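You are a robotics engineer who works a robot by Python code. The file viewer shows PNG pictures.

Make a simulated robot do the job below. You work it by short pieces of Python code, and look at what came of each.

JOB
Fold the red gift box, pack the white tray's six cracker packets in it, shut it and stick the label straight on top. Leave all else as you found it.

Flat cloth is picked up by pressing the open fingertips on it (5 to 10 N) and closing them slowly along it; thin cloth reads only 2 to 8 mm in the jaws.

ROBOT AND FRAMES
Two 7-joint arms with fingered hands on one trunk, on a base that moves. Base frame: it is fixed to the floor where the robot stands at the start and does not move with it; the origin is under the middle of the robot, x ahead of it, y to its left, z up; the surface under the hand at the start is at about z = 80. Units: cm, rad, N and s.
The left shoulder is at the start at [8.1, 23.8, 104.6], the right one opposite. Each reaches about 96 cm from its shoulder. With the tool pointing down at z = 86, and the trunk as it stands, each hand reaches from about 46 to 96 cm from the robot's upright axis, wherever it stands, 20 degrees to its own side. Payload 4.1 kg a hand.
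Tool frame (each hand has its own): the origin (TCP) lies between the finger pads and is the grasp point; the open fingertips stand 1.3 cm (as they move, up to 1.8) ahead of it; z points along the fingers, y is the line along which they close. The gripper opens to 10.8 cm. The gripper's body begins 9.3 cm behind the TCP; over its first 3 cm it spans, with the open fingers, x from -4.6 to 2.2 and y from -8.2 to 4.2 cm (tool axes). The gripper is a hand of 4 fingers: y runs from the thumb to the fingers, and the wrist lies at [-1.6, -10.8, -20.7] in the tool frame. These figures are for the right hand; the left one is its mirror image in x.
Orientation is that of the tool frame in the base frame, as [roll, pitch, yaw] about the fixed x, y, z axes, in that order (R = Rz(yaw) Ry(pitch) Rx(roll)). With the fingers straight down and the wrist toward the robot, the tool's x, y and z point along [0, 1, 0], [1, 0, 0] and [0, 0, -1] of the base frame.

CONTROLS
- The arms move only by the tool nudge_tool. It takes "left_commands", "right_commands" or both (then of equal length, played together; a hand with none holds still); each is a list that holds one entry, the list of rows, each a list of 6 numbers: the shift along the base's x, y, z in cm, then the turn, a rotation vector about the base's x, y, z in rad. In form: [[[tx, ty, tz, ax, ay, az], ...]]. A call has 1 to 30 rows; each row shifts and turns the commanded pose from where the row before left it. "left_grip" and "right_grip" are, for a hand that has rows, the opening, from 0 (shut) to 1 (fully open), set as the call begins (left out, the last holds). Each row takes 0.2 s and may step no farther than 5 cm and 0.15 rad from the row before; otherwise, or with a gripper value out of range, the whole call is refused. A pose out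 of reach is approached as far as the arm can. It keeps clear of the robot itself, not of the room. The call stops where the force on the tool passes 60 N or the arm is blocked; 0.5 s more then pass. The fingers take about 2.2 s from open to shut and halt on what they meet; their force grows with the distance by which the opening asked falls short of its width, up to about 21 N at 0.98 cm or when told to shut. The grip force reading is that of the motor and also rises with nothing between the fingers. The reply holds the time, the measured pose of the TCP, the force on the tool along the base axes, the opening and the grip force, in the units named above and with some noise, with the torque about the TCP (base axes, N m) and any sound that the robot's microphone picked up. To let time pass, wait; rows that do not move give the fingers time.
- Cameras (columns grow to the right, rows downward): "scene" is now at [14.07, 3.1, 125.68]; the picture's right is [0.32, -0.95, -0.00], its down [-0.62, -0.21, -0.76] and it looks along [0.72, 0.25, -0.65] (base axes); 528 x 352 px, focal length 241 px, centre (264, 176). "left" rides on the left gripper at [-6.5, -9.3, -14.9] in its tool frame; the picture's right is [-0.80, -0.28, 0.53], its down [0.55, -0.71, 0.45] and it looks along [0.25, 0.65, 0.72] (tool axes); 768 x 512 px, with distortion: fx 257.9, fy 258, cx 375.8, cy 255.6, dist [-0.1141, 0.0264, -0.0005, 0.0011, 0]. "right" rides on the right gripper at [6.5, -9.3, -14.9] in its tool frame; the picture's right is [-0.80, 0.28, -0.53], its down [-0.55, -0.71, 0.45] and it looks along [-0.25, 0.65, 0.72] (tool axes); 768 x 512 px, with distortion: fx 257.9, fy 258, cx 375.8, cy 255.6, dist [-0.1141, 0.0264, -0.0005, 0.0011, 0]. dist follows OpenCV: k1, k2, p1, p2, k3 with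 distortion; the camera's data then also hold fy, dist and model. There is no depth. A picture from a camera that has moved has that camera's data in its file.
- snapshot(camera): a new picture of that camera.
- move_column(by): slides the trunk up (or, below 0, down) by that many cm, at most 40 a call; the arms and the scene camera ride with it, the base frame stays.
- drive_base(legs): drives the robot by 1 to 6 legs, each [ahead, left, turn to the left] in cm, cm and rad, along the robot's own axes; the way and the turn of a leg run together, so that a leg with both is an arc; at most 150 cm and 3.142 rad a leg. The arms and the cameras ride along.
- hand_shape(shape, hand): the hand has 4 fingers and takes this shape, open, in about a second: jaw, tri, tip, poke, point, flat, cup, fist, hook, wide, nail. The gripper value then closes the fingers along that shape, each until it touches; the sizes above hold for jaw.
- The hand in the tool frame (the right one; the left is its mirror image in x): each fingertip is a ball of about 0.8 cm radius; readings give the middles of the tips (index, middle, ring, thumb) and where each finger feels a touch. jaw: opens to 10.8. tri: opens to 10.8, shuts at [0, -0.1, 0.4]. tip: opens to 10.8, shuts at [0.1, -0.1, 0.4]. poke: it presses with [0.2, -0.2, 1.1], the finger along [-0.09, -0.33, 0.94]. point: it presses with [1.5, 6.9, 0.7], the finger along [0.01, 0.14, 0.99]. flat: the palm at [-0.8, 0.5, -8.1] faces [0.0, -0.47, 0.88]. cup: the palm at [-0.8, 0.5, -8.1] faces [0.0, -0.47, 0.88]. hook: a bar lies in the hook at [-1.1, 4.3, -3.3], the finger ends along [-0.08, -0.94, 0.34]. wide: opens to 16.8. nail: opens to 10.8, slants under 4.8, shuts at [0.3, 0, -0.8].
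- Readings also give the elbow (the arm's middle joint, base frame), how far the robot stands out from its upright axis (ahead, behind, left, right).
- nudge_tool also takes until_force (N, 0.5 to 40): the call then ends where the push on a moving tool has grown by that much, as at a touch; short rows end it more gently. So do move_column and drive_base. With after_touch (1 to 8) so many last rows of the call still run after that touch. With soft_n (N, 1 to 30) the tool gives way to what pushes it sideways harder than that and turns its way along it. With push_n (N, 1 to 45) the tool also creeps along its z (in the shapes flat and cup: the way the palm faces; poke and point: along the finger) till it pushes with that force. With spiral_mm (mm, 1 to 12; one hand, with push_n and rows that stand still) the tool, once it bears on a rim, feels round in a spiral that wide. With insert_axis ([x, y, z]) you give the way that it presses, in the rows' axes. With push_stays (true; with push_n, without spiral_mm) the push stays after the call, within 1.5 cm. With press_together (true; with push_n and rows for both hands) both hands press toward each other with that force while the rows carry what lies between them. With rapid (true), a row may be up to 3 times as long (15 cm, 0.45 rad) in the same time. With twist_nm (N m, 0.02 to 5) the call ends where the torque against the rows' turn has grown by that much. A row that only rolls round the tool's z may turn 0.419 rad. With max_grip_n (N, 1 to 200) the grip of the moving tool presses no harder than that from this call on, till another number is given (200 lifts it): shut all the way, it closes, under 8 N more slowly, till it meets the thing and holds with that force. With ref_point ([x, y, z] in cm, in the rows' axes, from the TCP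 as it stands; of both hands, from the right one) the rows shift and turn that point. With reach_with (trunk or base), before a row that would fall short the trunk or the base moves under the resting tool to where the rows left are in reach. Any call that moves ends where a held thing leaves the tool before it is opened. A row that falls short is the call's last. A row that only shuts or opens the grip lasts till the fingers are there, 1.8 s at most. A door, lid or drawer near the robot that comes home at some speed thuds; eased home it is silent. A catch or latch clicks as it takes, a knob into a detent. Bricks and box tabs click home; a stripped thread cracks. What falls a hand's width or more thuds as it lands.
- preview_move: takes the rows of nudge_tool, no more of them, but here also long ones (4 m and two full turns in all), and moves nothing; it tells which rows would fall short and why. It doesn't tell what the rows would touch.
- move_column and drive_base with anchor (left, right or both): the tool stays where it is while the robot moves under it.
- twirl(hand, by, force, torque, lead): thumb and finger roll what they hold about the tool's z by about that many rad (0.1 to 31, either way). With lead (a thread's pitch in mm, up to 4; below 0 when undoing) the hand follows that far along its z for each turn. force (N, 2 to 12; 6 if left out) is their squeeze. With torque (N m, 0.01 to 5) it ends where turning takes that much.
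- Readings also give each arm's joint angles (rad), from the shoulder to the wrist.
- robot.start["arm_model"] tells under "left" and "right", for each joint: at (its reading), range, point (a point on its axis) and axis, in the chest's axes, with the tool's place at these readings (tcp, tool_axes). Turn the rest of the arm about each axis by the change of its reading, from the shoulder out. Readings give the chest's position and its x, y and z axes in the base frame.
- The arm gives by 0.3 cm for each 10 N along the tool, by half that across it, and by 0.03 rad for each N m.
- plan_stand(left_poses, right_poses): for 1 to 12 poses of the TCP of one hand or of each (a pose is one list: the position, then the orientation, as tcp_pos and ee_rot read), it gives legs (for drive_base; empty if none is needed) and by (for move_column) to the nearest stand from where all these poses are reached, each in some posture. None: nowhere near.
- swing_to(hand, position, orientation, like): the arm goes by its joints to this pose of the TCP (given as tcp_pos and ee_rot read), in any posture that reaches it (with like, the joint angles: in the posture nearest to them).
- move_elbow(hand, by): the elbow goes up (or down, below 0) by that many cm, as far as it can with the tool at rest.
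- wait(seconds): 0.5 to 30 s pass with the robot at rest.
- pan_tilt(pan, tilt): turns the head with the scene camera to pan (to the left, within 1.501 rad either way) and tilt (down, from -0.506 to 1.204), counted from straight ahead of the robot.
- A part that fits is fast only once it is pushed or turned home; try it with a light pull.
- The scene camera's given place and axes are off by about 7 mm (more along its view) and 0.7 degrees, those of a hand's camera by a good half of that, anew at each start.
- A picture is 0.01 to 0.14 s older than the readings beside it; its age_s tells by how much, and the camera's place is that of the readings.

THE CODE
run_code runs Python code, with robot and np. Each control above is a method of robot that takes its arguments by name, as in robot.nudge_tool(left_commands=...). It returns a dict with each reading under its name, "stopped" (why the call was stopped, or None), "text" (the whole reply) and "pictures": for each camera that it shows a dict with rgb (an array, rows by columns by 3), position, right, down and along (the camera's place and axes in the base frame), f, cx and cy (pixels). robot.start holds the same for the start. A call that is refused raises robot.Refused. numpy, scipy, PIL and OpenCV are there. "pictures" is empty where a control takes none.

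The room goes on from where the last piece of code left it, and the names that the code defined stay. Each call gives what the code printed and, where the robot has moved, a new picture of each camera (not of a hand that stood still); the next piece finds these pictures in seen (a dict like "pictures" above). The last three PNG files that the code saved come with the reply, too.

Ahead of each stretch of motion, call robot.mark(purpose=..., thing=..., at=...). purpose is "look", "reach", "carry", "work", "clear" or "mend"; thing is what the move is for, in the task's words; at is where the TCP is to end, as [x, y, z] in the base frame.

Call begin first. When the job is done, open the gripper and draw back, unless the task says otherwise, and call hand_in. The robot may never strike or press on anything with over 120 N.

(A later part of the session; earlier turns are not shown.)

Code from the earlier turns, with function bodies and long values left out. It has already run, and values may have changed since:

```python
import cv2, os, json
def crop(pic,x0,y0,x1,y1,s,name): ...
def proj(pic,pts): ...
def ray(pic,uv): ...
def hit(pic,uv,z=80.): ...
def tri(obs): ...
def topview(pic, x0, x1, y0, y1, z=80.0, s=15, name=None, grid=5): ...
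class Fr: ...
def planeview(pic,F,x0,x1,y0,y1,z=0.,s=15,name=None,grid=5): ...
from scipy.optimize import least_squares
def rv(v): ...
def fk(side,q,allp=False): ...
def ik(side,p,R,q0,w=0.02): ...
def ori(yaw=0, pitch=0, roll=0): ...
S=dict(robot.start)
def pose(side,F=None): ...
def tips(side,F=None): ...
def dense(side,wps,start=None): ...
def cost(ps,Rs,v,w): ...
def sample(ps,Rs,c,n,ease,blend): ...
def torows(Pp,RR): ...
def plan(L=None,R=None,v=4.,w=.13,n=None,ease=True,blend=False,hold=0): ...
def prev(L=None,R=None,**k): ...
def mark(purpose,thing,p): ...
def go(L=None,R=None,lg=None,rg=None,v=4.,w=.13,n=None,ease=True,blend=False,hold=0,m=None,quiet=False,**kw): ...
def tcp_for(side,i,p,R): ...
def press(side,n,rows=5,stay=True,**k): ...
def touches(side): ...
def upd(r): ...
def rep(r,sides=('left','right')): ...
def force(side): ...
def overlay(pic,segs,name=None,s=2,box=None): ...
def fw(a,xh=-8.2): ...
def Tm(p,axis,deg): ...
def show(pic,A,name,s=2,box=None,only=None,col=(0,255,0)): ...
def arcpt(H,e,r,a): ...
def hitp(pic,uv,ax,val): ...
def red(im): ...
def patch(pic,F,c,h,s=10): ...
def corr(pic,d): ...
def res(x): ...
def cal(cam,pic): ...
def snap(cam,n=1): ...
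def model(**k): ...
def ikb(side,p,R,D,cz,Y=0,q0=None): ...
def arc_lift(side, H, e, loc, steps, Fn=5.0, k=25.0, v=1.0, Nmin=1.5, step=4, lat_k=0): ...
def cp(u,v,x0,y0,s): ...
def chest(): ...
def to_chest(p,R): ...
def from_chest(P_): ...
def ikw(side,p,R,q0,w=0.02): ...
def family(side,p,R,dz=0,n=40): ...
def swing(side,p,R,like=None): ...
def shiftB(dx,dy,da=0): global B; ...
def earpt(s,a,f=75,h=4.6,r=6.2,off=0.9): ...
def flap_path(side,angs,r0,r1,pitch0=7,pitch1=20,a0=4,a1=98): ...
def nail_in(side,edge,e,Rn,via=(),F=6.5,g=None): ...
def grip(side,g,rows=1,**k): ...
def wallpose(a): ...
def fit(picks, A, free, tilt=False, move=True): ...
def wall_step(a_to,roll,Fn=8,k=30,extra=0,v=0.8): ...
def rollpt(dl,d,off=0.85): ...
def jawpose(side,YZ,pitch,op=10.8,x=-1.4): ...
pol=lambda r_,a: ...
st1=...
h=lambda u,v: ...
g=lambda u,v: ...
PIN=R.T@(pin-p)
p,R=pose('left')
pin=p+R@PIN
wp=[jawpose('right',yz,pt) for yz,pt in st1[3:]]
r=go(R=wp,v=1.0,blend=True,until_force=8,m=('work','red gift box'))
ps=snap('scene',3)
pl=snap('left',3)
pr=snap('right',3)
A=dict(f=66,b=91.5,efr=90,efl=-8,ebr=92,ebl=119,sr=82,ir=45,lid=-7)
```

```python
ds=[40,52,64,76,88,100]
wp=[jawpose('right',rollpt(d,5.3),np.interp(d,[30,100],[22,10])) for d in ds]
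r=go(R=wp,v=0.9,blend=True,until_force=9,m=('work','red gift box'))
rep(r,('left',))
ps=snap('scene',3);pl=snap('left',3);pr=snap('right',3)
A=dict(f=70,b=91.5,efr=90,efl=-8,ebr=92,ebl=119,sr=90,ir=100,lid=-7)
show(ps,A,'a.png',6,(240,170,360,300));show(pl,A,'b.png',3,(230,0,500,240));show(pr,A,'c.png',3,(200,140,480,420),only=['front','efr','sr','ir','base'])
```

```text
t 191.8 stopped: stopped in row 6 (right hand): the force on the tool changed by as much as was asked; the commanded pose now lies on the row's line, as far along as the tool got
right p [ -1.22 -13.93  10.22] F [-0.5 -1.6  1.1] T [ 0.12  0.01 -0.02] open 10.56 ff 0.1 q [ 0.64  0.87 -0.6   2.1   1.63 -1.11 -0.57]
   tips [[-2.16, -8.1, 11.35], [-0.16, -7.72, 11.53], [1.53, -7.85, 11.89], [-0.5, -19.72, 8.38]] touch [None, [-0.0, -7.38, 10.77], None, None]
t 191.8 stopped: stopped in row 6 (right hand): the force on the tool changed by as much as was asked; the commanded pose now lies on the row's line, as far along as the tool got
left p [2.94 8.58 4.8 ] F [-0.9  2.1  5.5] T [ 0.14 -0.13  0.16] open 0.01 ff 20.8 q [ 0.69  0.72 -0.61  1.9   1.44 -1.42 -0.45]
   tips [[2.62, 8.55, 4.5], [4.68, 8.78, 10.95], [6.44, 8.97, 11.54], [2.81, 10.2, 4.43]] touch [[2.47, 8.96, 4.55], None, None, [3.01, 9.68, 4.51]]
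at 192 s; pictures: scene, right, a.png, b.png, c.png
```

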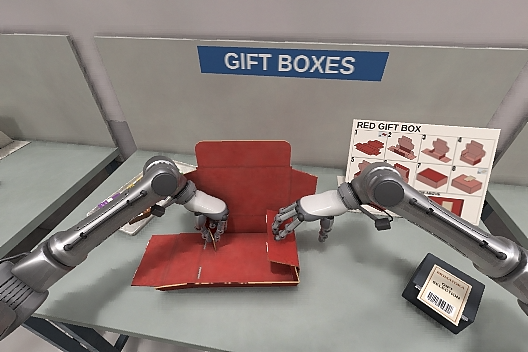

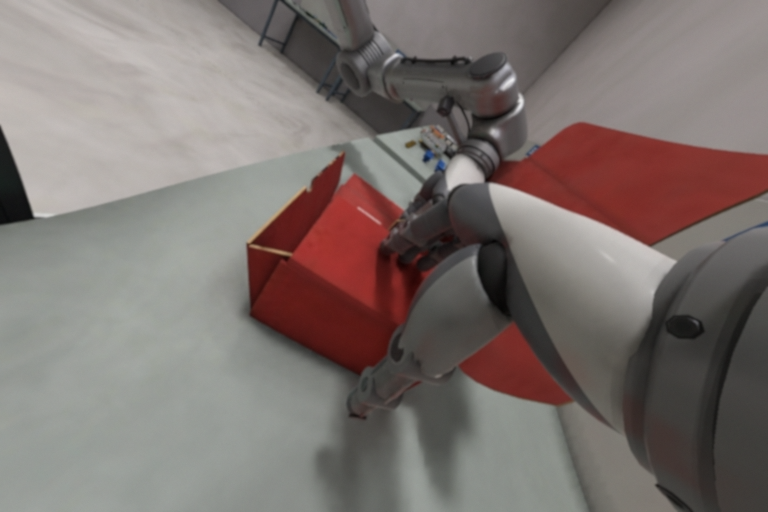

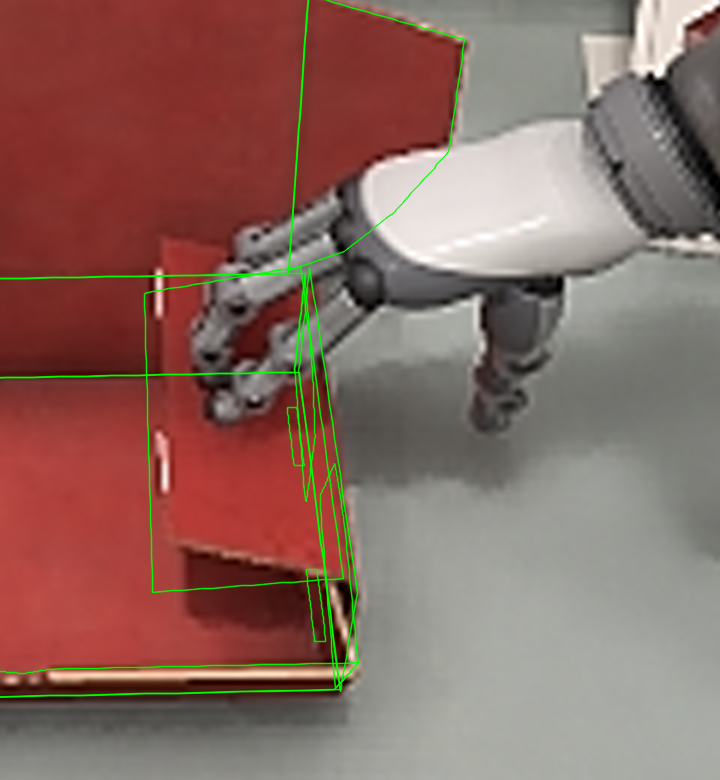

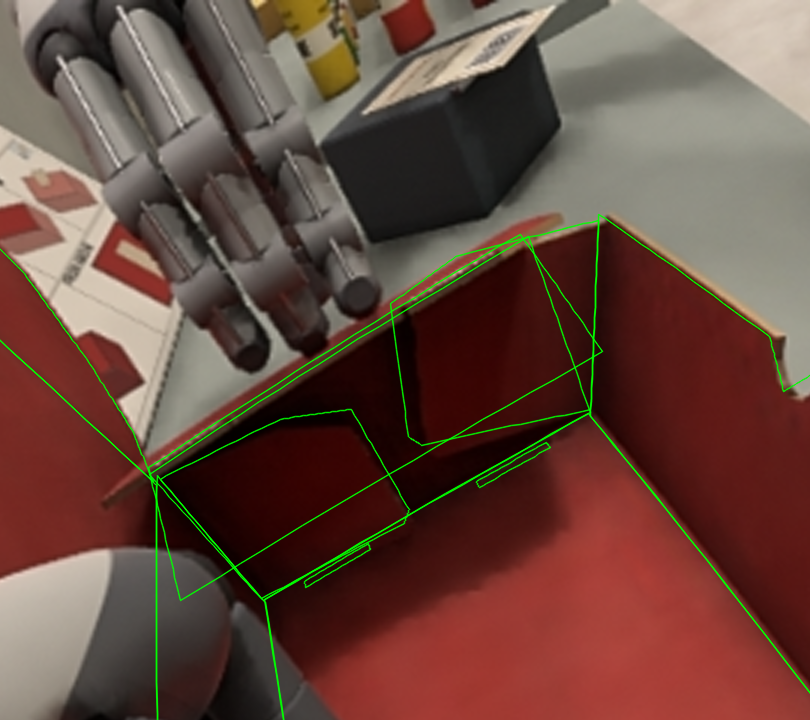

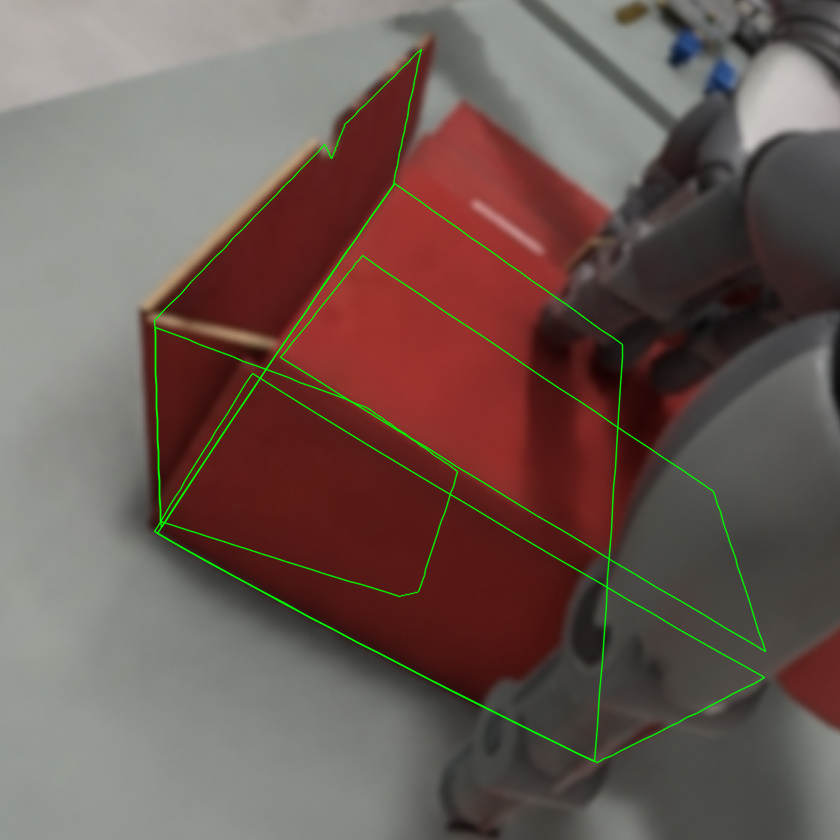

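```python
TO=np.array([[0.9,6.1,0.4],[-1,6.2,0.4],[-2.8,6.2,0],[-0.7,-6.1,0.2]]);TS=np.array([[0.9,0.8,0.4],[-1,0.8,0.4],[-2.8,0.8,0],[0.1,-0.9,0.3]])
def jt(g,side='right'): return (TS+(TO-TS)*g)*([1,1,1] if side=='right' else [-1,1,1])
print(S['right_fingertips'])
for yaw,pt,rl in [(60,25,0),(50,30,0),(45,30,10),(35,25,0),(25,20,0),(45,10,0),(45,0,0),(30,0,0),(30,-10,0),(45,30,-10),(15,15,0)]:
    print(yaw,pt,rl,end=' ');prev(R=[(np.array([-8,-10.,9]),ori(yaw,pt,rl))])
```

```text
[[0.96, 5.92, 0.44], [-1.04, 6.34, 0.38], [-2.74, 6.31, 0.0], [-0.73, -6.07, 0.25]]
60 25 0 6 rows: every row is in reach
right fingertips at the last pose, as now bent (base frame): [[68.2, 14.7, 90.8], [70.1, 14.6, 91.1], [71.8, 14.1, 91.4], [67.4, 3.6, 86.2]]
50 30 0 7 rows: every row is in reach
right fingertips at the last pose, as now bent (base frame): [[69.1, 14.4, 91.3], [71.0, 14.0, 91.6], [72.5, 13.1, 91.9], [66.5, 4.0, 85.7]]
45 30 10 8 rows: every row is in reach
right fingertips at the last pose, as now bent (base frame): [[69.9, 14.1, 91.4], [71.8, 13.5, 91.4], [73.3, 12.5, 91.4], [65.6, 4.4, 85.6]]
35 25 0 9 rows: every row is in reach
right fingertips at the last pose, as now bent (base frame): [[70.5, 14.0, 90.8], [72.2, 13.1, 91.1], [73.5, 11.9, 91.4], [65.0, 4.3, 86.2]]
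25 20 0 10 rows: every row is in reach
right fingertips at the last pose, as now bent (base frame): [[71.5, 13.6, 90.3], [73.0, 12.5, 90.5], [74.1, 11.1, 90.9], [64.1, 4.7, 86.6]]
45 10 0 8 rows: every row is in reach
right fingertips at the last pose, as now bent (base frame): [[69.8, 14.8, 89.3], [71.6, 14.2, 89.5], [73.2, 13.3, 89.8], [65.7, 3.5, 87.7]]
45 0 0 8 rows: every row is in reach
right fingertips at the last pose, as now bent (base frame): [[69.8, 14.8, 88.3], [71.6, 14.2, 88.4], [73.2, 13.4, 88.7], [65.7, 3.4, 88.7]]
30 0 0 10 rows: every row is in reach
right fingertips at the last pose, as now bent (base frame): [[71.2, 14.0, 88.2], [72.8, 13.1, 88.3], [74.2, 11.9, 88.7], [64.3, 4.1, 88.7]]
30 -10 0 10 rows: every row is in reach
right fingertips at the last pose, as now bent (base frame): [[71.0, 13.9, 87.2], [72.7, 12.9, 87.2], [74.1, 11.8, 87.6], [64.3, 4.2, 89.7]]
45 30 -10 8 rows: every row is in reach
right fingertips at the last pose, as now bent (base frame): [[69.2, 14.5, 91.1], [70.9, 13.9, 91.7], [72.4, 13.0, 92.4], [66.5, 3.9, 85.9]]
15 15 0 12 rows: every row is in reach
right fingertips at the last pose, as now bent (base frame): [[72.2, 13.0, 89.8], [73.6, 11.6, 90.0], [74.4, 10.1, 90.4], [63.2, 5.4, 87.1]]
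at 192 s; pictures: scene
```

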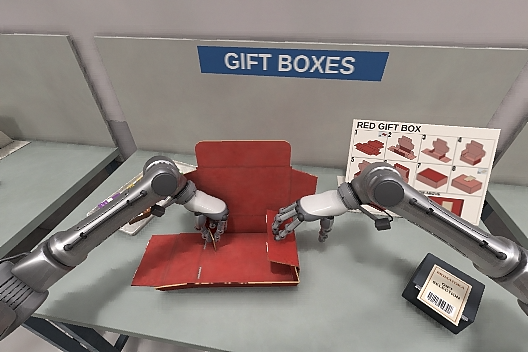

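```python
def walld(q,dl,s=-1):
    # signed distance of points from the inner wall's mid plane, and distance d from its hinge
    a=np.radians(dl);h2=np.array([0.69*np.sin(a/2),8.05+0.69*np.cos(a/2)]);YZ=np.c_[13.05-s*q[:,1],q[:,2]]-h2
    return YZ@np.array([-np.cos(a),np.sin(a)]),YZ@np.array([np.sin(a),np.cos(a)])
def paneld(q,A,names):
    M=model(**A);out=[]
    for n in names:
        pl_=M[n];c=pl_.mean(0);u,s_,vt=np.linalg.svd(pl_-c);p2=((pl_-c)@vt[:2].T).astype(np.float32)
        w=(q-c)@vt.T;dd=-cv2.pointPolygonTest(p2*100,(float(w[0]*100),float(w[1]*100)),True)/100
        out.append(np.hypot(max(dd,0),w[2]))
    return min(out)
A=dict(f=66,b=91.5,efr=93,efl=-8,ebr=92,ebl=119,sr=92,ir=62,lid=-7)
wpA=[]
for f in np.linspace(0,1,8)[1:]:
    yaw=90-70*f;R_=ori(yaw,15+11*f,18*f);mid=np.array([-0.16-2.3*f**2,-7.9-0.4*min(1,3*f),11.6]);p=mid-R_@jt(1)[1]
    T=jt(1)@R_.T+p;sd,d=walld(T[:3],62);p=p+[0,0,(0.85-sd.min())/np.sin(np.radians(62))]
    T=jt(1)@R_.T+p;sd,d=walld(T[:3],62);wpA.append((p,R_))
    print(round(yaw),np.round(p,1),'sd',np.round(sd,2),'d',np.round(d,1),'thumb',np.round(T[3],1),'clear %.2f'%paneld(T[3],A,['front','efr','sr']))
prev(R=wpA)
def solve(dl,dr_,thx,thy,thz,roll,g,x0,fi=2,s=-1):
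    side='right' if s<0 else 'left'
    def f(x):
        R_=ori(-s*x[3],x[4],-s*roll);T=jt(g,side)@R_.T+x[:3];sd,d=walld(T[:3],dl,s)
        return np.r_[10*(T[3,0]-thx),T[3,1]-thy,T[3,2]-thz,10*(sd.min()-0.85),3*(d[fi]-dr_)]
    x=least_squares(f,x0).x;R_=ori(-s*x[3],x[4],-s*roll);T=jt(g,side)@R_.T+x[:3];sd,d=walld(T[:3],dl,s)
    print(dl,'p',np.round(x[:3],1),'yaw %.0f pitch %.0f'%tuple(x[3:]),'sd',np.round(sd,2),'d',np.round(d,1),'x',np.round(T[:3,0],1),'thumb',np.round(T[3],1))
    return x,(x[:3],R_)
x=np.r_[wpA[-1][0],20,26]
G=0.66
x,pB=solve(62,3.8,-9.62,-11,6.6,18,G,x)
wpC=[]
for dl,dr_,rl,tz in [(75,4.2,14,6.6),(90,4.6,8,6.5),(105,4.9,2,6.2),(120,5,-3,5.8),(135,5,-7,5.4),(150,5,-10,5.0),(165,5,-12,4.7),(180,5,-14,4.5)]:
    x,w_=solve(dl,dr_,-9.62+0.07*(6.6-tz),-10.5,tz,rl,G,x);wpC.append(w_)
```

```text
80 [ -2.3 -13.9  10.8] sd [0.85 0.91 1.38] d [6.  5.7 5.5] thumb [ -2.7 -19.7   8.8] clear 6.93
70 [ -3.5 -13.5  10.7] sd [0.85 0.99 1.53] d [6.1 5.6 5. ] thumb [ -5.  -19.1   8.5] clear 6.32
60 [ -4.6 -12.9  10.6] sd [0.85 1.06 1.66] d [6.4 5.5 4.7] thumb [ -7.1 -18.    8.3] clear 5.20
50 [ -5.7 -12.   10.6] sd [0.85 1.11 1.76] d [6.7 5.6 4.4] thumb [ -9.1 -16.5   8.1] clear 3.74
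40 [ -6.7 -11.   10.5] sd [0.85 1.15 1.82] d [7.  5.6 4.2] thumb [-10.9 -14.6   7.9] clear 1.92
30 [-7.7 -9.9 10.4] sd [0.85 1.17 1.84] d [7.2 5.6 4.1] thumb [-12.4 -12.6   7.7] clear 0.89
20 [-8.4 -8.7 10.4] sd [0.85 1.16 1.8 ] d [7.3 5.6 3.9] thumb [-13.6 -10.3   7.4] clear 2.00
12 rows: every row is in reach
right fingertips at the last pose, as now bent (base frame): [[71.3, 13.8, 92.4], [72.7, 12.5, 92.1], [73.7, 10.9, 91.9], [62.6, 7.0, 87.3]]
62 p [-7.  -9.4  9.7] yaw 42 pitch 43 sd [0.85 0.99 1.47] d [6.7 5.3 3.8] x [-4.5 -3.3 -2.3] thumb [ -9.6 -11.    6.6]
75 p [-6.7 -8.5  9.2] yaw 38 pitch 33 sd [0.89 0.85 1.15] d [7.2 5.8 4.2] x [-3.9 -2.8 -1.8] thumb [ -9.6 -10.5   6.6]
90 p [-6.5 -8.   8.3] yaw 37 pitch 21 sd [1.09 0.85 0.97] d [7.6 6.2 4.6] x [-3.7 -2.5 -1.5] thumb [ -9.6 -10.5   6.5]
105 p [-6.4 -7.7  7.3] yaw 36 pitch 11 sd [1.37 0.93 0.85] d [7.9 6.5 4.9] x [-3.4 -2.3 -1.3] thumb [ -9.6 -10.5   6.2]
120 p [-6.2 -7.8  6.2] yaw 33 pitch 3 sd [1.86 1.17 0.85] d [7.9 6.5 5. ] x [-3.1 -2.  -1. ] thumb [ -9.6 -10.5   5.8]
135 p [-6.  -8.   5.3] yaw 30 pitch -4 sd [2.45 1.47 0.85] d [7.8 6.5 5. ] x [-2.7 -1.7 -0.8] thumb [ -9.5 -10.5   5.4]
150 p [-5.7 -8.4  4.5] yaw 25 pitch -9 sd [3.1  1.81 0.85] d [7.5 6.4 5. ] x [-2.2 -1.4 -0.6] thumb [ -9.5 -10.5   5. ]
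165 p [-5.5 -8.9  3.9] yaw 19 pitch -13 sd [3.74 2.16 0.85] d [7.  6.1 5. ] x [-1.8 -1.2 -0.5] thumb [ -9.5 -10.5   4.7]
180 p [-5.4 -9.4  3.5] yaw 12 pitch -15 sd [4.24 2.45 0.85] d [6.3 5.8 5. ] x [-1.5 -1.1 -0.6] thumb [ -9.5 -10.5   4.5]
at 192 s; pictures: scene
```

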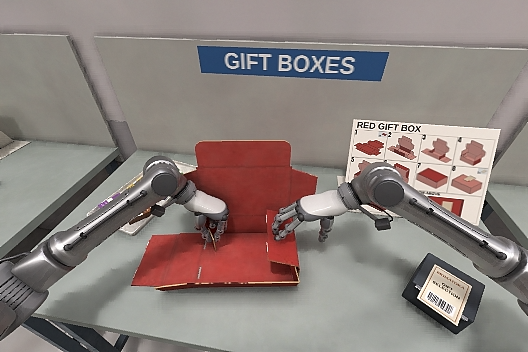

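```python
x=np.r_[-8.4,-8.7,10,20,30]
xA,pA=solve(65,3.7,-13.3,-11.4,6.5,22,1,x)
G=0.7
xB,pB=solve(66,3.8,-9.62,-10.8,6.7,20,G,xA)
midA=(jt(1)@pA[1].T+pA[0])[1];mid0=tips('right')[1]
wpA=[]
for f in np.linspace(0,1,8)[1:]:
    R_=ori(90+(xA[3]-90)*f,15+(xA[4]-15)*f,22*f);mid=mid0+(midA-mid0)*[min(1,1.15*f),min(1,2*f),f];p=mid-R_@jt(1)[1]
    T=jt(1)@R_.T+p;sd,d=walld(T[:3],65);p=p+[0,0,(0.85-sd.min())/np.sin(np.radians(65))]
    T=jt(1)@R_.T+p;sd,d=walld(T[:3],65);wpA.append((p,R_))
    print(np.round(p,1),'sd',np.round(sd,2),'d',np.round(d,1),'thumb',np.round(T[3],1),'clear %.2f'%paneld(T[3],A,['front','efr','sr']))
prev(R=wpA+[pB])
```

```text
65 p [-8.5 -9.3  9.6] yaw 29 pitch 29 sd [0.85 0.88 1.27] d [7.  5.4 3.7] x [-3.6 -2.6 -1.9] thumb [-13.3 -11.4   6.5]
66 p [-6.5 -9.1  9.6] yaw 38 pitch 37 sd [0.85 0.86 1.2 ] d [6.9 5.4 3.8] x [-3.5 -2.4 -1.5] thumb [ -9.6 -10.8   6.7]
[ -2.5 -13.7  10.5] sd [0.85 0.86 1.28] d [5.9 5.7 5.5] thumb [ -2.8 -19.5   8.5] clear 6.71
[ -3.9 -13.4  10.3] sd [0.85 0.89 1.34] d [6.1 5.6 5.1] thumb [ -5.1 -18.9   8.1] clear 6.17
[ -5.1 -12.9  10.1] sd [0.85 0.91 1.38] d [6.2 5.4 4.6] thumb [ -7.3 -18.1   7.7] clear 5.30
[ -6.3 -12.2  10. ] sd [0.85 0.93 1.39] d [6.4 5.4 4.3] thumb [ -9.3 -16.8   7.3] clear 4.13
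[ -7.3 -11.3   9.9] sd [0.85 0.93 1.39] d [6.7 5.4 4.1] thumb [-11.1 -15.2   7. ] clear 2.46
[ -8.2 -10.3   9.8] sd [0.85 0.91 1.35] d [6.9 5.4 3.9] thumb [-12.6 -13.4   6.8] clear 1.29
[-8.5 -9.3  9.6] sd [0.85 0.88 1.27] d [7.  5.4 3.7] thumb [-13.3 -11.4   6.5] clear 1.92
12 rows: every row is in reach
right fingertips at the last pose, as now bent (base frame): [[72.0, 14.4, 92.7], [73.7, 13.5, 92.3], [75.1, 12.3, 92.0], [65.8, 6.8, 85.6]]
at 192 s; pictures: scene
```

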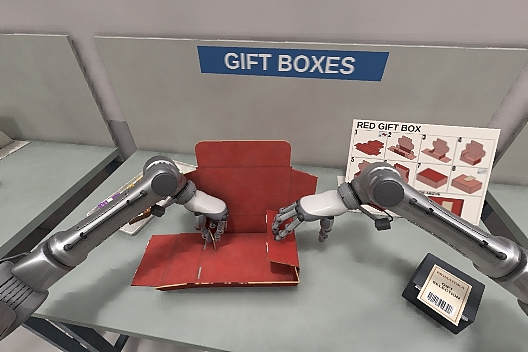

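```python
mark('work','red gift box',pose('left')[0]);press('left',14,rows=3)
r=go(R=wpA,v=2,w=0.11,blend=True,until_force=8,m=('work','red gift box'))
rep(r,('left',))
ps=snap('scene',3);pl=snap('left',3);pr=snap('right',3)
A=dict(f=66,b=91.5,efr=93,efl=-8,ebr=92,ebl=119,sr=92,ir=63,lid=-7)
show(ps,A,'a.png',5,(220,170,380,330));show(pl,A,'b.png',3,(230,0,560,240));show(pr,A,'c.png',2,(100,60,600,500),only=['front','efr','sr','ir','base'])
```

```text
t 193.1 stopped: None
left p [2.98 8.67 4.68] F [-2.8  1.8 12.1] T [ 0.22 -0.28  0.23] open 0.01 ff 20.9 q [ 0.68  0.72 -0.62  1.9   1.44 -1.42 -0.46]
   tips [[2.67, 8.64, 4.37], [4.69, 8.9, 10.84], [6.45, 9.09, 11.43], [2.83, 10.12, 4.29]] touch [[2.54, 9.05, 4.44], None, None, [3.09, 9.75, 4.43]]
t 197.3 stopped: None
right p [-8.54 -9.26  9.74] F [-0.2 -0.8  1.6] T [ 0.02 -0.13 -0.04] open 10.55 ff 0.0 q [ 0.01  0.48 -0.67  2.51  0.14 -1.02  0.7 ]
   tips [[-3.65, -6.68, 12.33], [-2.72, -8.13, 11.7], [-1.91, -9.71, 11.51], [-13.32, -11.41, 6.58]] touch [None, [-2.04, -8.0, 10.97], None, None]
t 197.3 stopped: None
left p [2.86 8.66 4.56] F [-5.2  1.8 14.1] T [ 0.14 -0.29  0.28] open 0.03 ff 20.6 q [ 0.69  0.72 -0.62  1.9   1.44 -1.42 -0.46]
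   tips [[2.55, 8.63, 4.25], [4.58, 8.89, 10.72], [6.34, 9.08, 11.31], [2.71, 10.12, 4.17]] touch [[2.46, 9.03, 4.36], None, None, [2.95, 9.74, 4.28]]
at 197 s; pictures: scene, right, a.png, b.png, c.png
```

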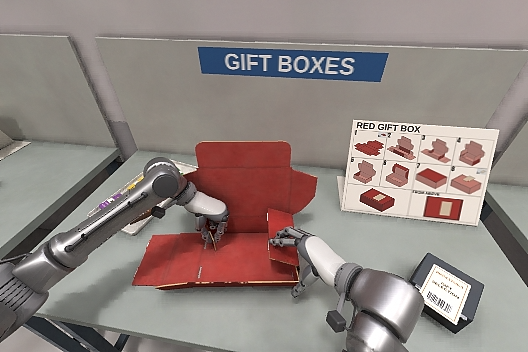

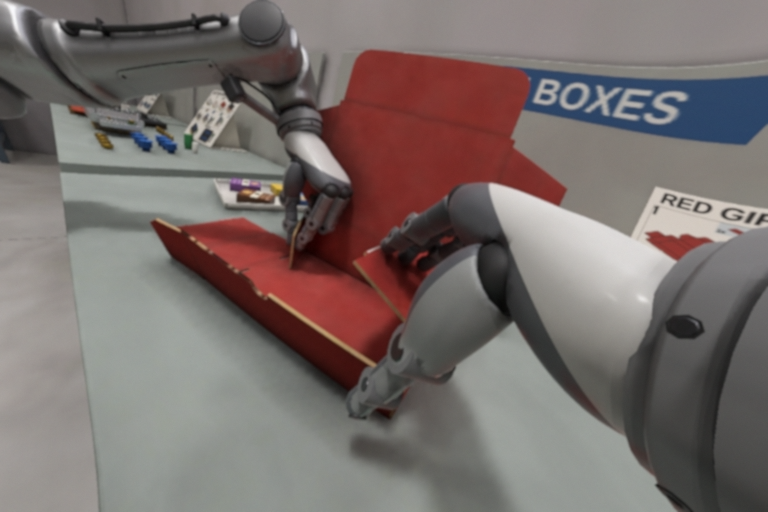

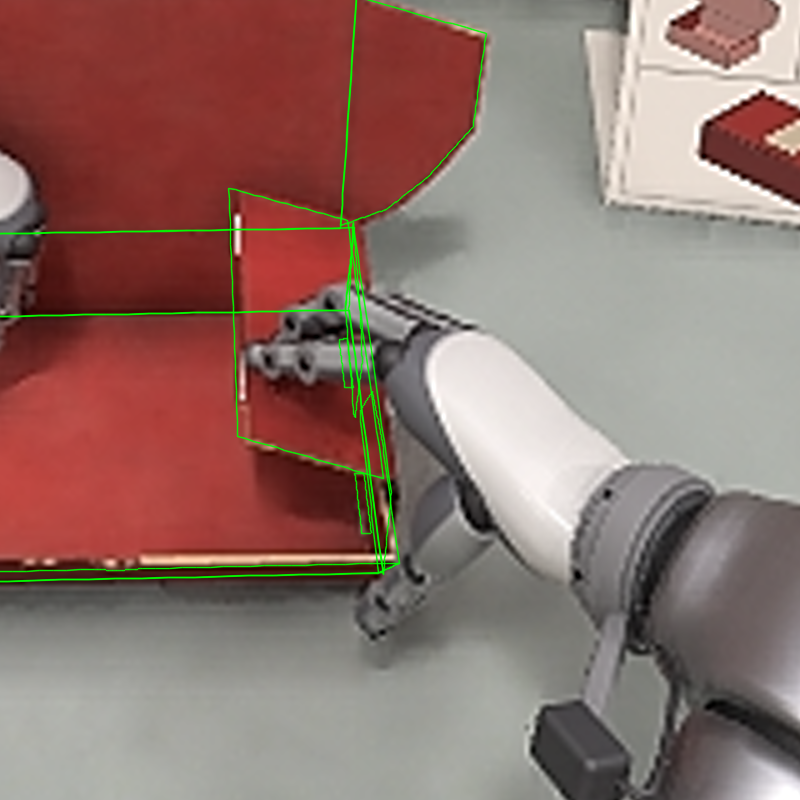

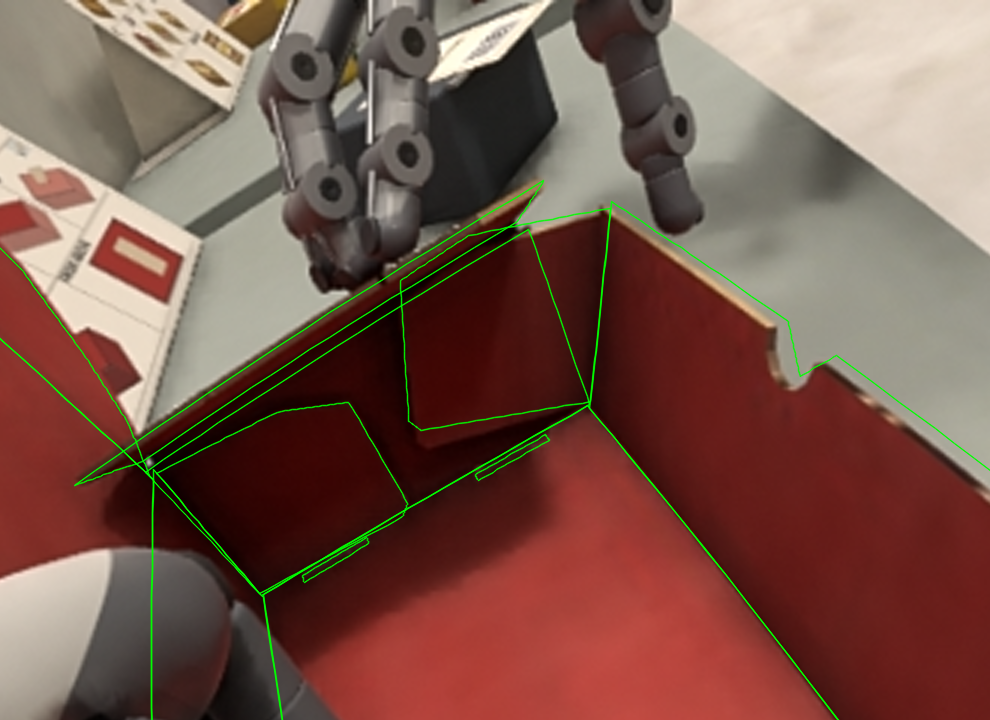

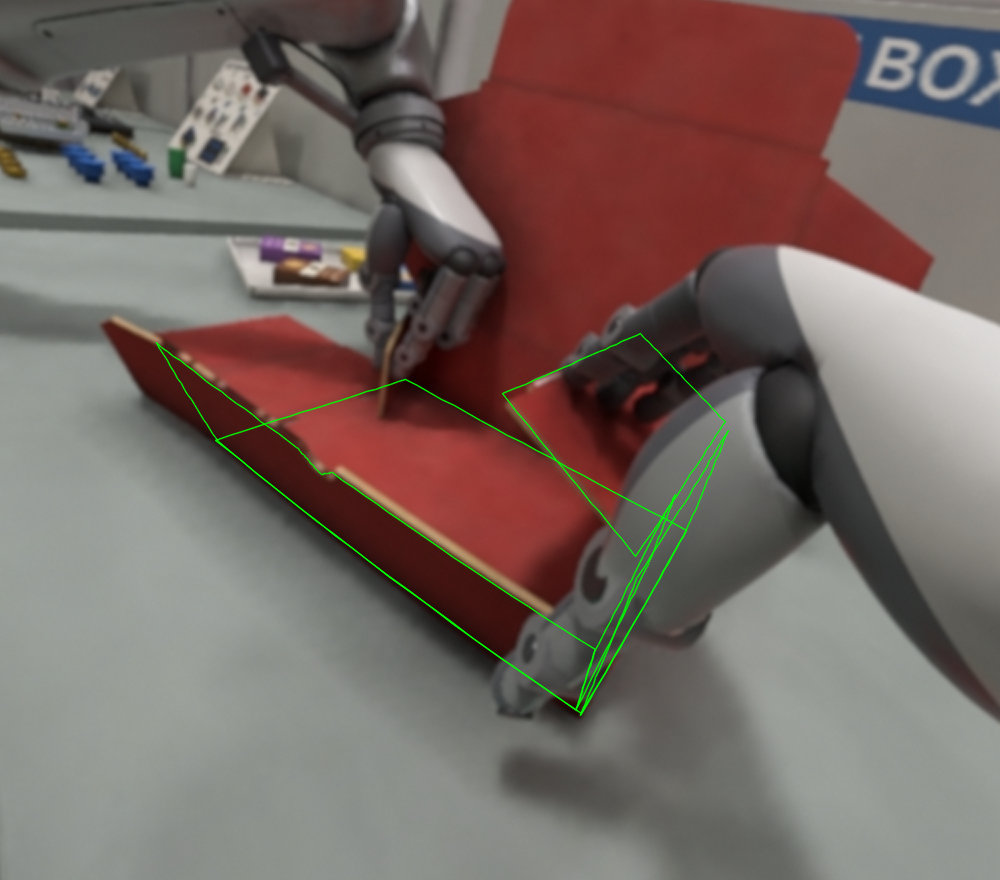

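```python
r=go(R=[pB],rg=G,n=4,ease=False,hold=2,until_force=9,m=('work','red gift box'))
rep(r,('left',))
ps=snap('scene',3);pl=snap('left',3);pr=snap('right',3)
A=dict(f=87,b=91.5,efr=93,efl=-8,ebr=92,ebl=119,sr=92,ir=64,lid=-7)
show(ps,A,'a.png',5,(220,170,380,330));show(pl,A,'b.png',3,(230,0,560,240));show(pr,A,'c.png',2,(100,60,600,500),only=['front','efr','sr','ir','base'])
```

```text
t 199.0 stopped: None
right p [-6.46 -9.21  9.54] F [-1.4 -1.2  1.8] T [-0.02 -0.04 -0.01] open 4.41 ff 2.8 q [ 0.    0.54 -0.65  2.43  0.22 -0.74  0.6 ]
   tips [[-4.79, -7.44, 11.2], [-3.35, -8.7, 10.79], [-2.04, -10.12, 10.58], [-8.06, -9.84, 8.03]] touch [None, [-2.8, -8.46, 9.95], None, [-7.29, -9.93, 7.85]]
t 199.0 stopped: None
left p [3.11 8.8  4.41] F [-0.9  1.9 14. ] T [ 0.21 -0.16  0.11] open 0.03 ff 20.8 q [ 0.69  0.72 -0.62  1.89  1.44 -1.42 -0.46]
   tips [[2.7, 8.87, 4.19], [4.84, 9.02, 10.56], [6.6, 9.21, 11.15], [2.95, 10.25, 4.02]] touch [[2.64, 9.37, 4.15], None, None, [3.24, 9.89, 4.13]]
at 199 s; pictures: scene, right, a.png, b.png, c.png
```

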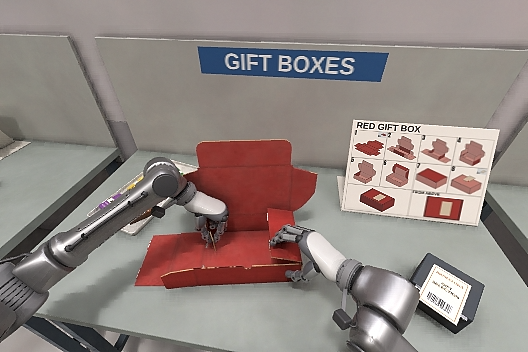

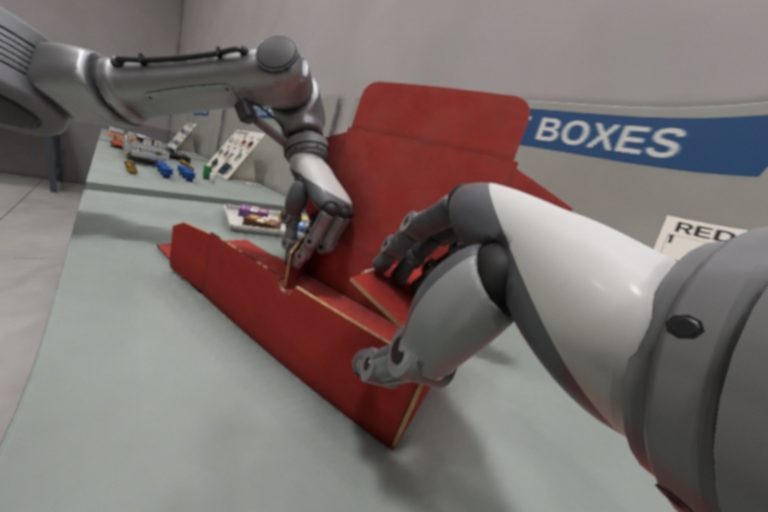

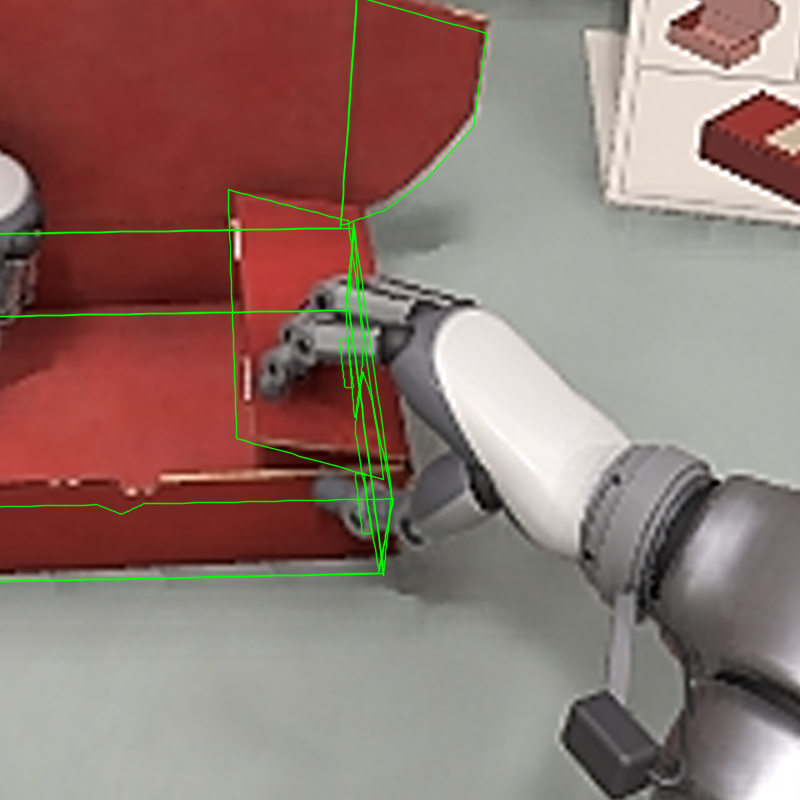

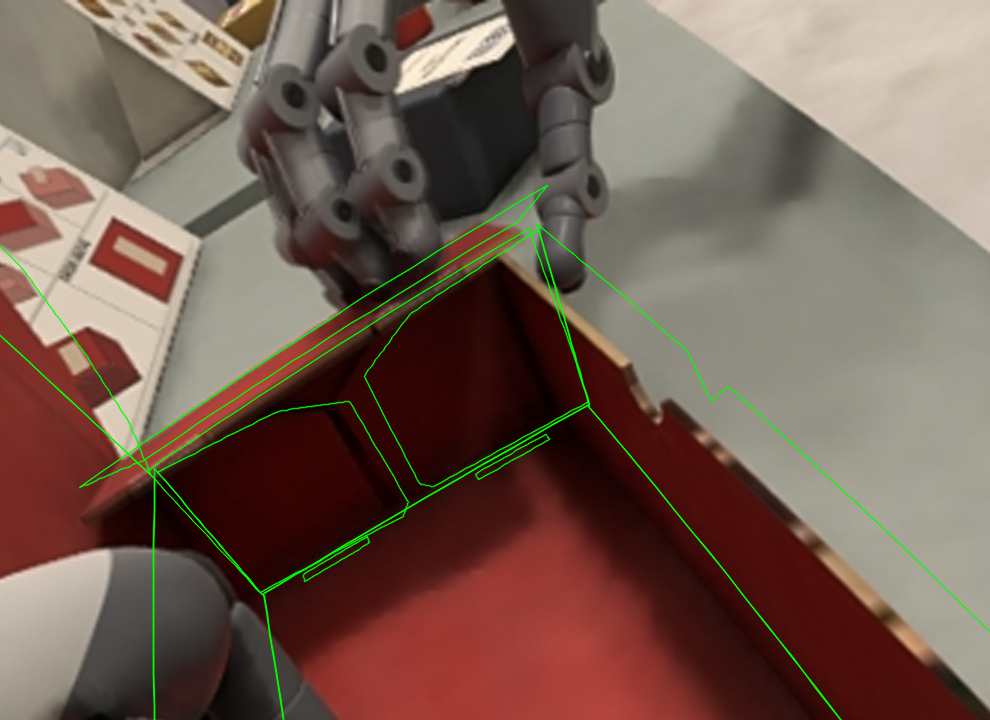

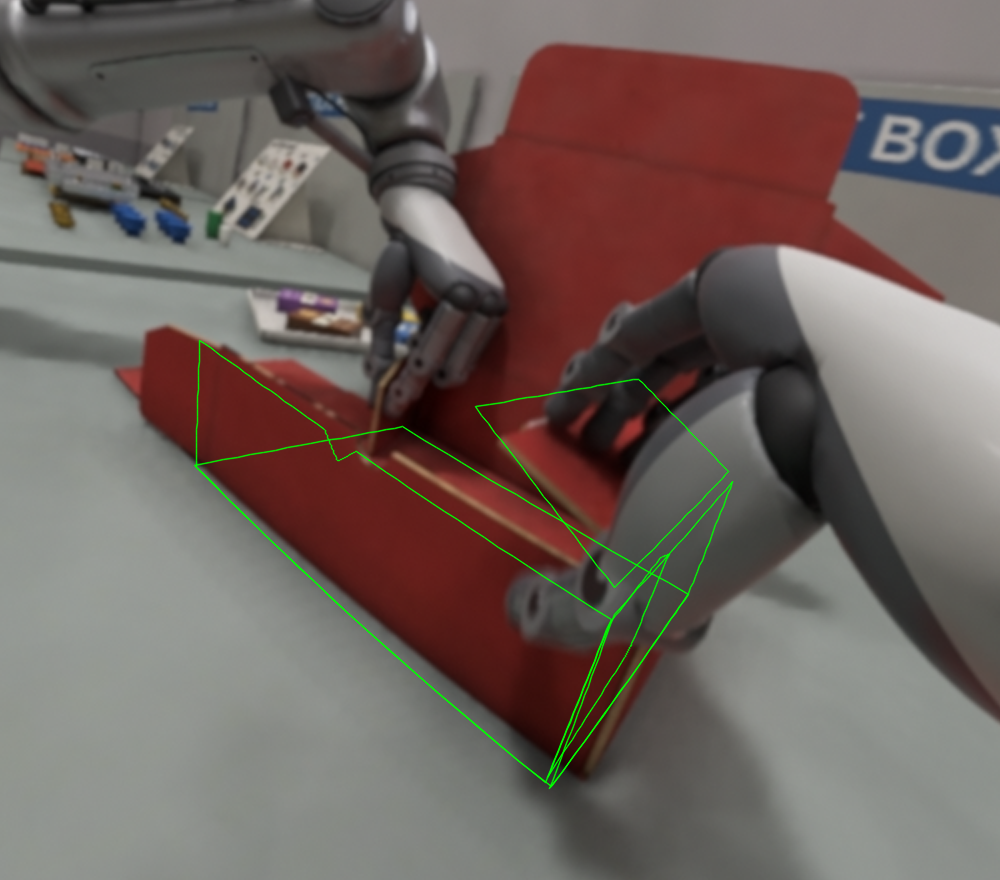

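```python
print(G);print(r['text'])
crop(pr,150,190,470,470,3,'a.png');crop(pl,230,30,560,400,3,'b.png');crop(ps,120,190,330,300,5,'c.png')
```

```text
0.7
time: 199.0
left_tcp_pos: [72.85, 30.54, 84.41]
left_ee_rot: [-3.109, 0.119, 0.377]
left_ft_force: [-1.4, 1.5, 14.0]
left_mean force: [-1.45, 2.33, 13.56]
left_still pressing with: 14
left_wrist_torque: [0.25, -0.09, 0.11]
left_opening: 0.03
left_finger_force: 20.8
left_shape: tip
left_fingertips: [[-0.37, -0.09, 0.27], [1.0, -0.3, -6.31], [2.69, -0.39, -7.1], [0.0, -1.45, 0.44]]
left_touch: [[-0.39, -0.59, 0.33], -, -, [0.24, -1.07, 0.29]]
left_joint angles: [0.688, 0.719, -0.62, 1.892, 1.436, -1.419, -0.464]
left_elbow: [41.2, 54.07, 98.23]
right_tcp_pos: [69.13, 10.49, 89.54]
right_ee_rot: [2.489, -0.352, 2.535]
right_ft_force: [-1.0, -1.6, 1.8]
right_mean force: [-1.36, -1.62, 1.7]
right_wrist_torque: [-0.01, -0.05, -0.01]
right_opening: 4.41
right_finger_force: 2.8
right_shape: jaw
right_fingertips: [[0.93, 2.78, 0.33], [-0.97, 3.23, 0.34], [-2.86, 3.64, 0.07], [-0.06, -2.28, 0.26]]
right_touch: [-, [-1.4, 3.24, 1.28], -, [-0.63, -1.82, 0.58]]
right_joint angles: [0.005, 0.539, -0.649, 2.426, 0.22, -0.74, 0.6]
right_elbow: [43.45, -35.56, 84.68]
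right joints allow a turn about the tool's z of: [1.047, -3.84]
trunk travel left (down, up): [-69.1, 24.9]
robot x, y, heading: [22.68, 1.6, 0.289]
stands out: [64.5, 28.9, 53.0, 50.0]
chest position: [22.73, 1.99, 118.53]
chest axes: [[0.9592, 0.2827, -0.0013], [-0.2827, 0.9592, -0.0001], [0.0012, 0.0005, 1.0]]
head pan, tilt: [-0.002, 0.681]
at 199 s; pictures: a.png, b.png, c.png
```

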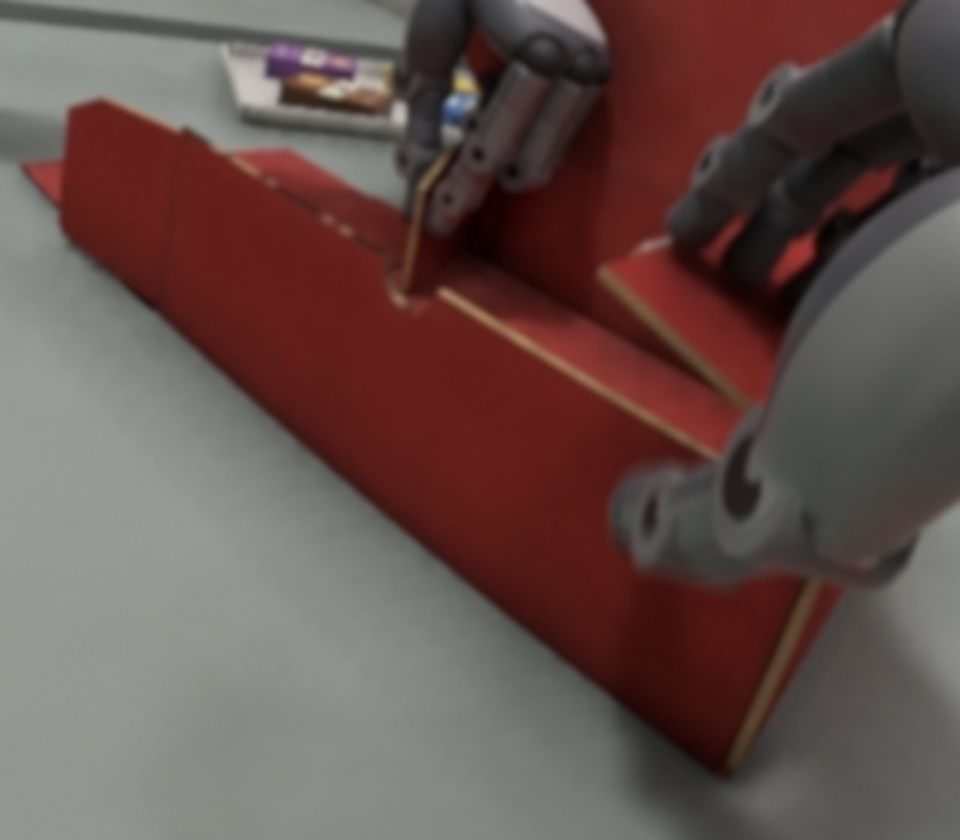

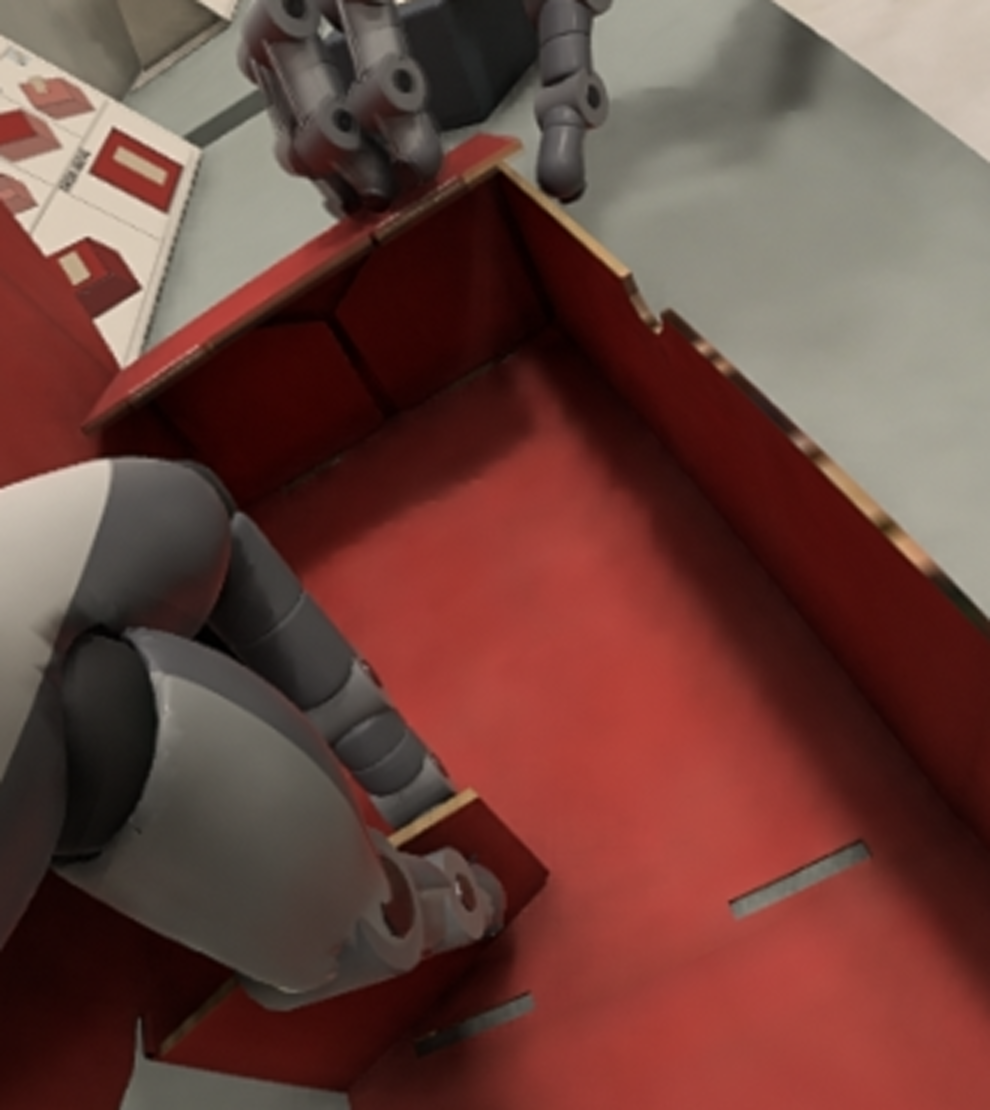

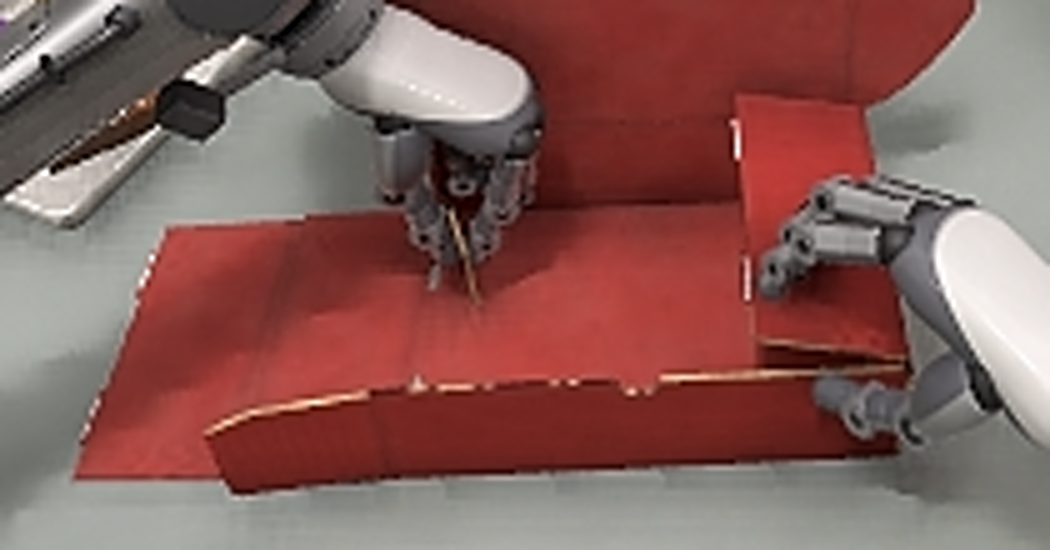

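```python
pk=[(pr,cp(726,776,150,190,3),'front',0),(pr,cp(157,307,150,190,3),'front',6),(pr,cp(186,130,150,190,3),'front',5),(pr,cp(440,289,150,190,3),'front',2),(pr,cp(603,269,150,190,3),'ir',1),
(pr,cp(24,163,150,190,3),'il',1),(pr,cp(288,150,150,190,3),'il',2),
(pl,cp(800,879,230,30,3),'slotl-4','c'),(pl,cp(475,1024,230,30,3),'slotl4','c'),(pl,cp(627,274,230,30,3),'front',2),(pl,cp(667,312,230,30,3),'front',4),(pl,cp(84,430,230,30,3),'ir',2),(pl,cp(520,148,230,30,3),'ir',1),
(ps,cp(76,478,120,190,5),'il',1),(ps,cp(166,229,120,190,5),'il',2),(ps,cp(737,96,120,190,5),'ir',2),(ps,cp(758,342,120,190,5),'ir',1),(ps,cp(897,455,120,190,5),'front',0)]
A=dict(f=91,b=91.5,efr=90,efl=-8,ebr=92,ebl=119,sr=90,ir=80,lid=-7)
x=fit(pk,A,['f','sr','ir'])
```

```text
shift [ 0.74 -0.61] turn 1.51 z -0.00 tilt [ 0. -0.] {'f': np.float64(90.9), 'sr': np.float64(88.4), 'ir': np.float64(76.4)}
[[-2.8, -0.4], [2.3, 3.5], [-0.0, -1.2], [0.7, 0.6], [-0.2, 1.0], [-0.7, 2.3], [0.2, 1.5], [-0.1, 0.3], [-0.4, 0.5], [0.1, -0.7], [-0.7, -1.9], [0.3, 0.1], [0.4, -1.6], [-0.7, 0.3], [0.1, 0.2], [-0.3, -0.9], [-0.7, -1.5], [-1.2, -0.5]]
at 199 s; pictures: none, as the robot has not moved
```

```python
shiftB(x[0],x[1],np.degrees(x[2]))
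A=dict(f=91,b=91.5,efr=90,efl=-8,ebr=92,ebl=119,sr=88.5,ir=76.4,lid=-7)
ps=snap('scene');pl=snap('left');pr=snap('right')
show(ps,A,'a.png',5,(220,130,380,300));show(pl,A,'b.png',3,(230,0,560,240))
print(np.round(tips('right'),2),touches('right'),pose('right')[0]);print(np.round(tips('left'),2))
w=robot.preview_move(right_commands=[[[0.]*6]]);print(w['text'])
```

```text
[[-5.7  -6.68 11.2 ]
 [-4.3  -7.98 10.79]
 [-3.02 -9.44 10.58]
 [-9.04 -9.    8.03]] [None, [-3.74, -7.76, 9.95], None, [-8.27, -9.11, 7.85]] [-7.41658148 -8.41715569  9.54      ]
[[ 2.21  9.42  4.19]
 [ 4.35  9.51 10.56]
 [ 6.12  9.66 11.15]
 [ 2.5  10.8   4.02]]
every row is in reach
right fingertips at the last pose, as now bent (base frame): [[71.2, 13.7, 92.0], [72.9, 12.8, 91.5], [74.1, 11.5, 91.1], [66.7, 8.0, 86.5]]
at 200 s; pictures: scene, right, a.png, b.png
```

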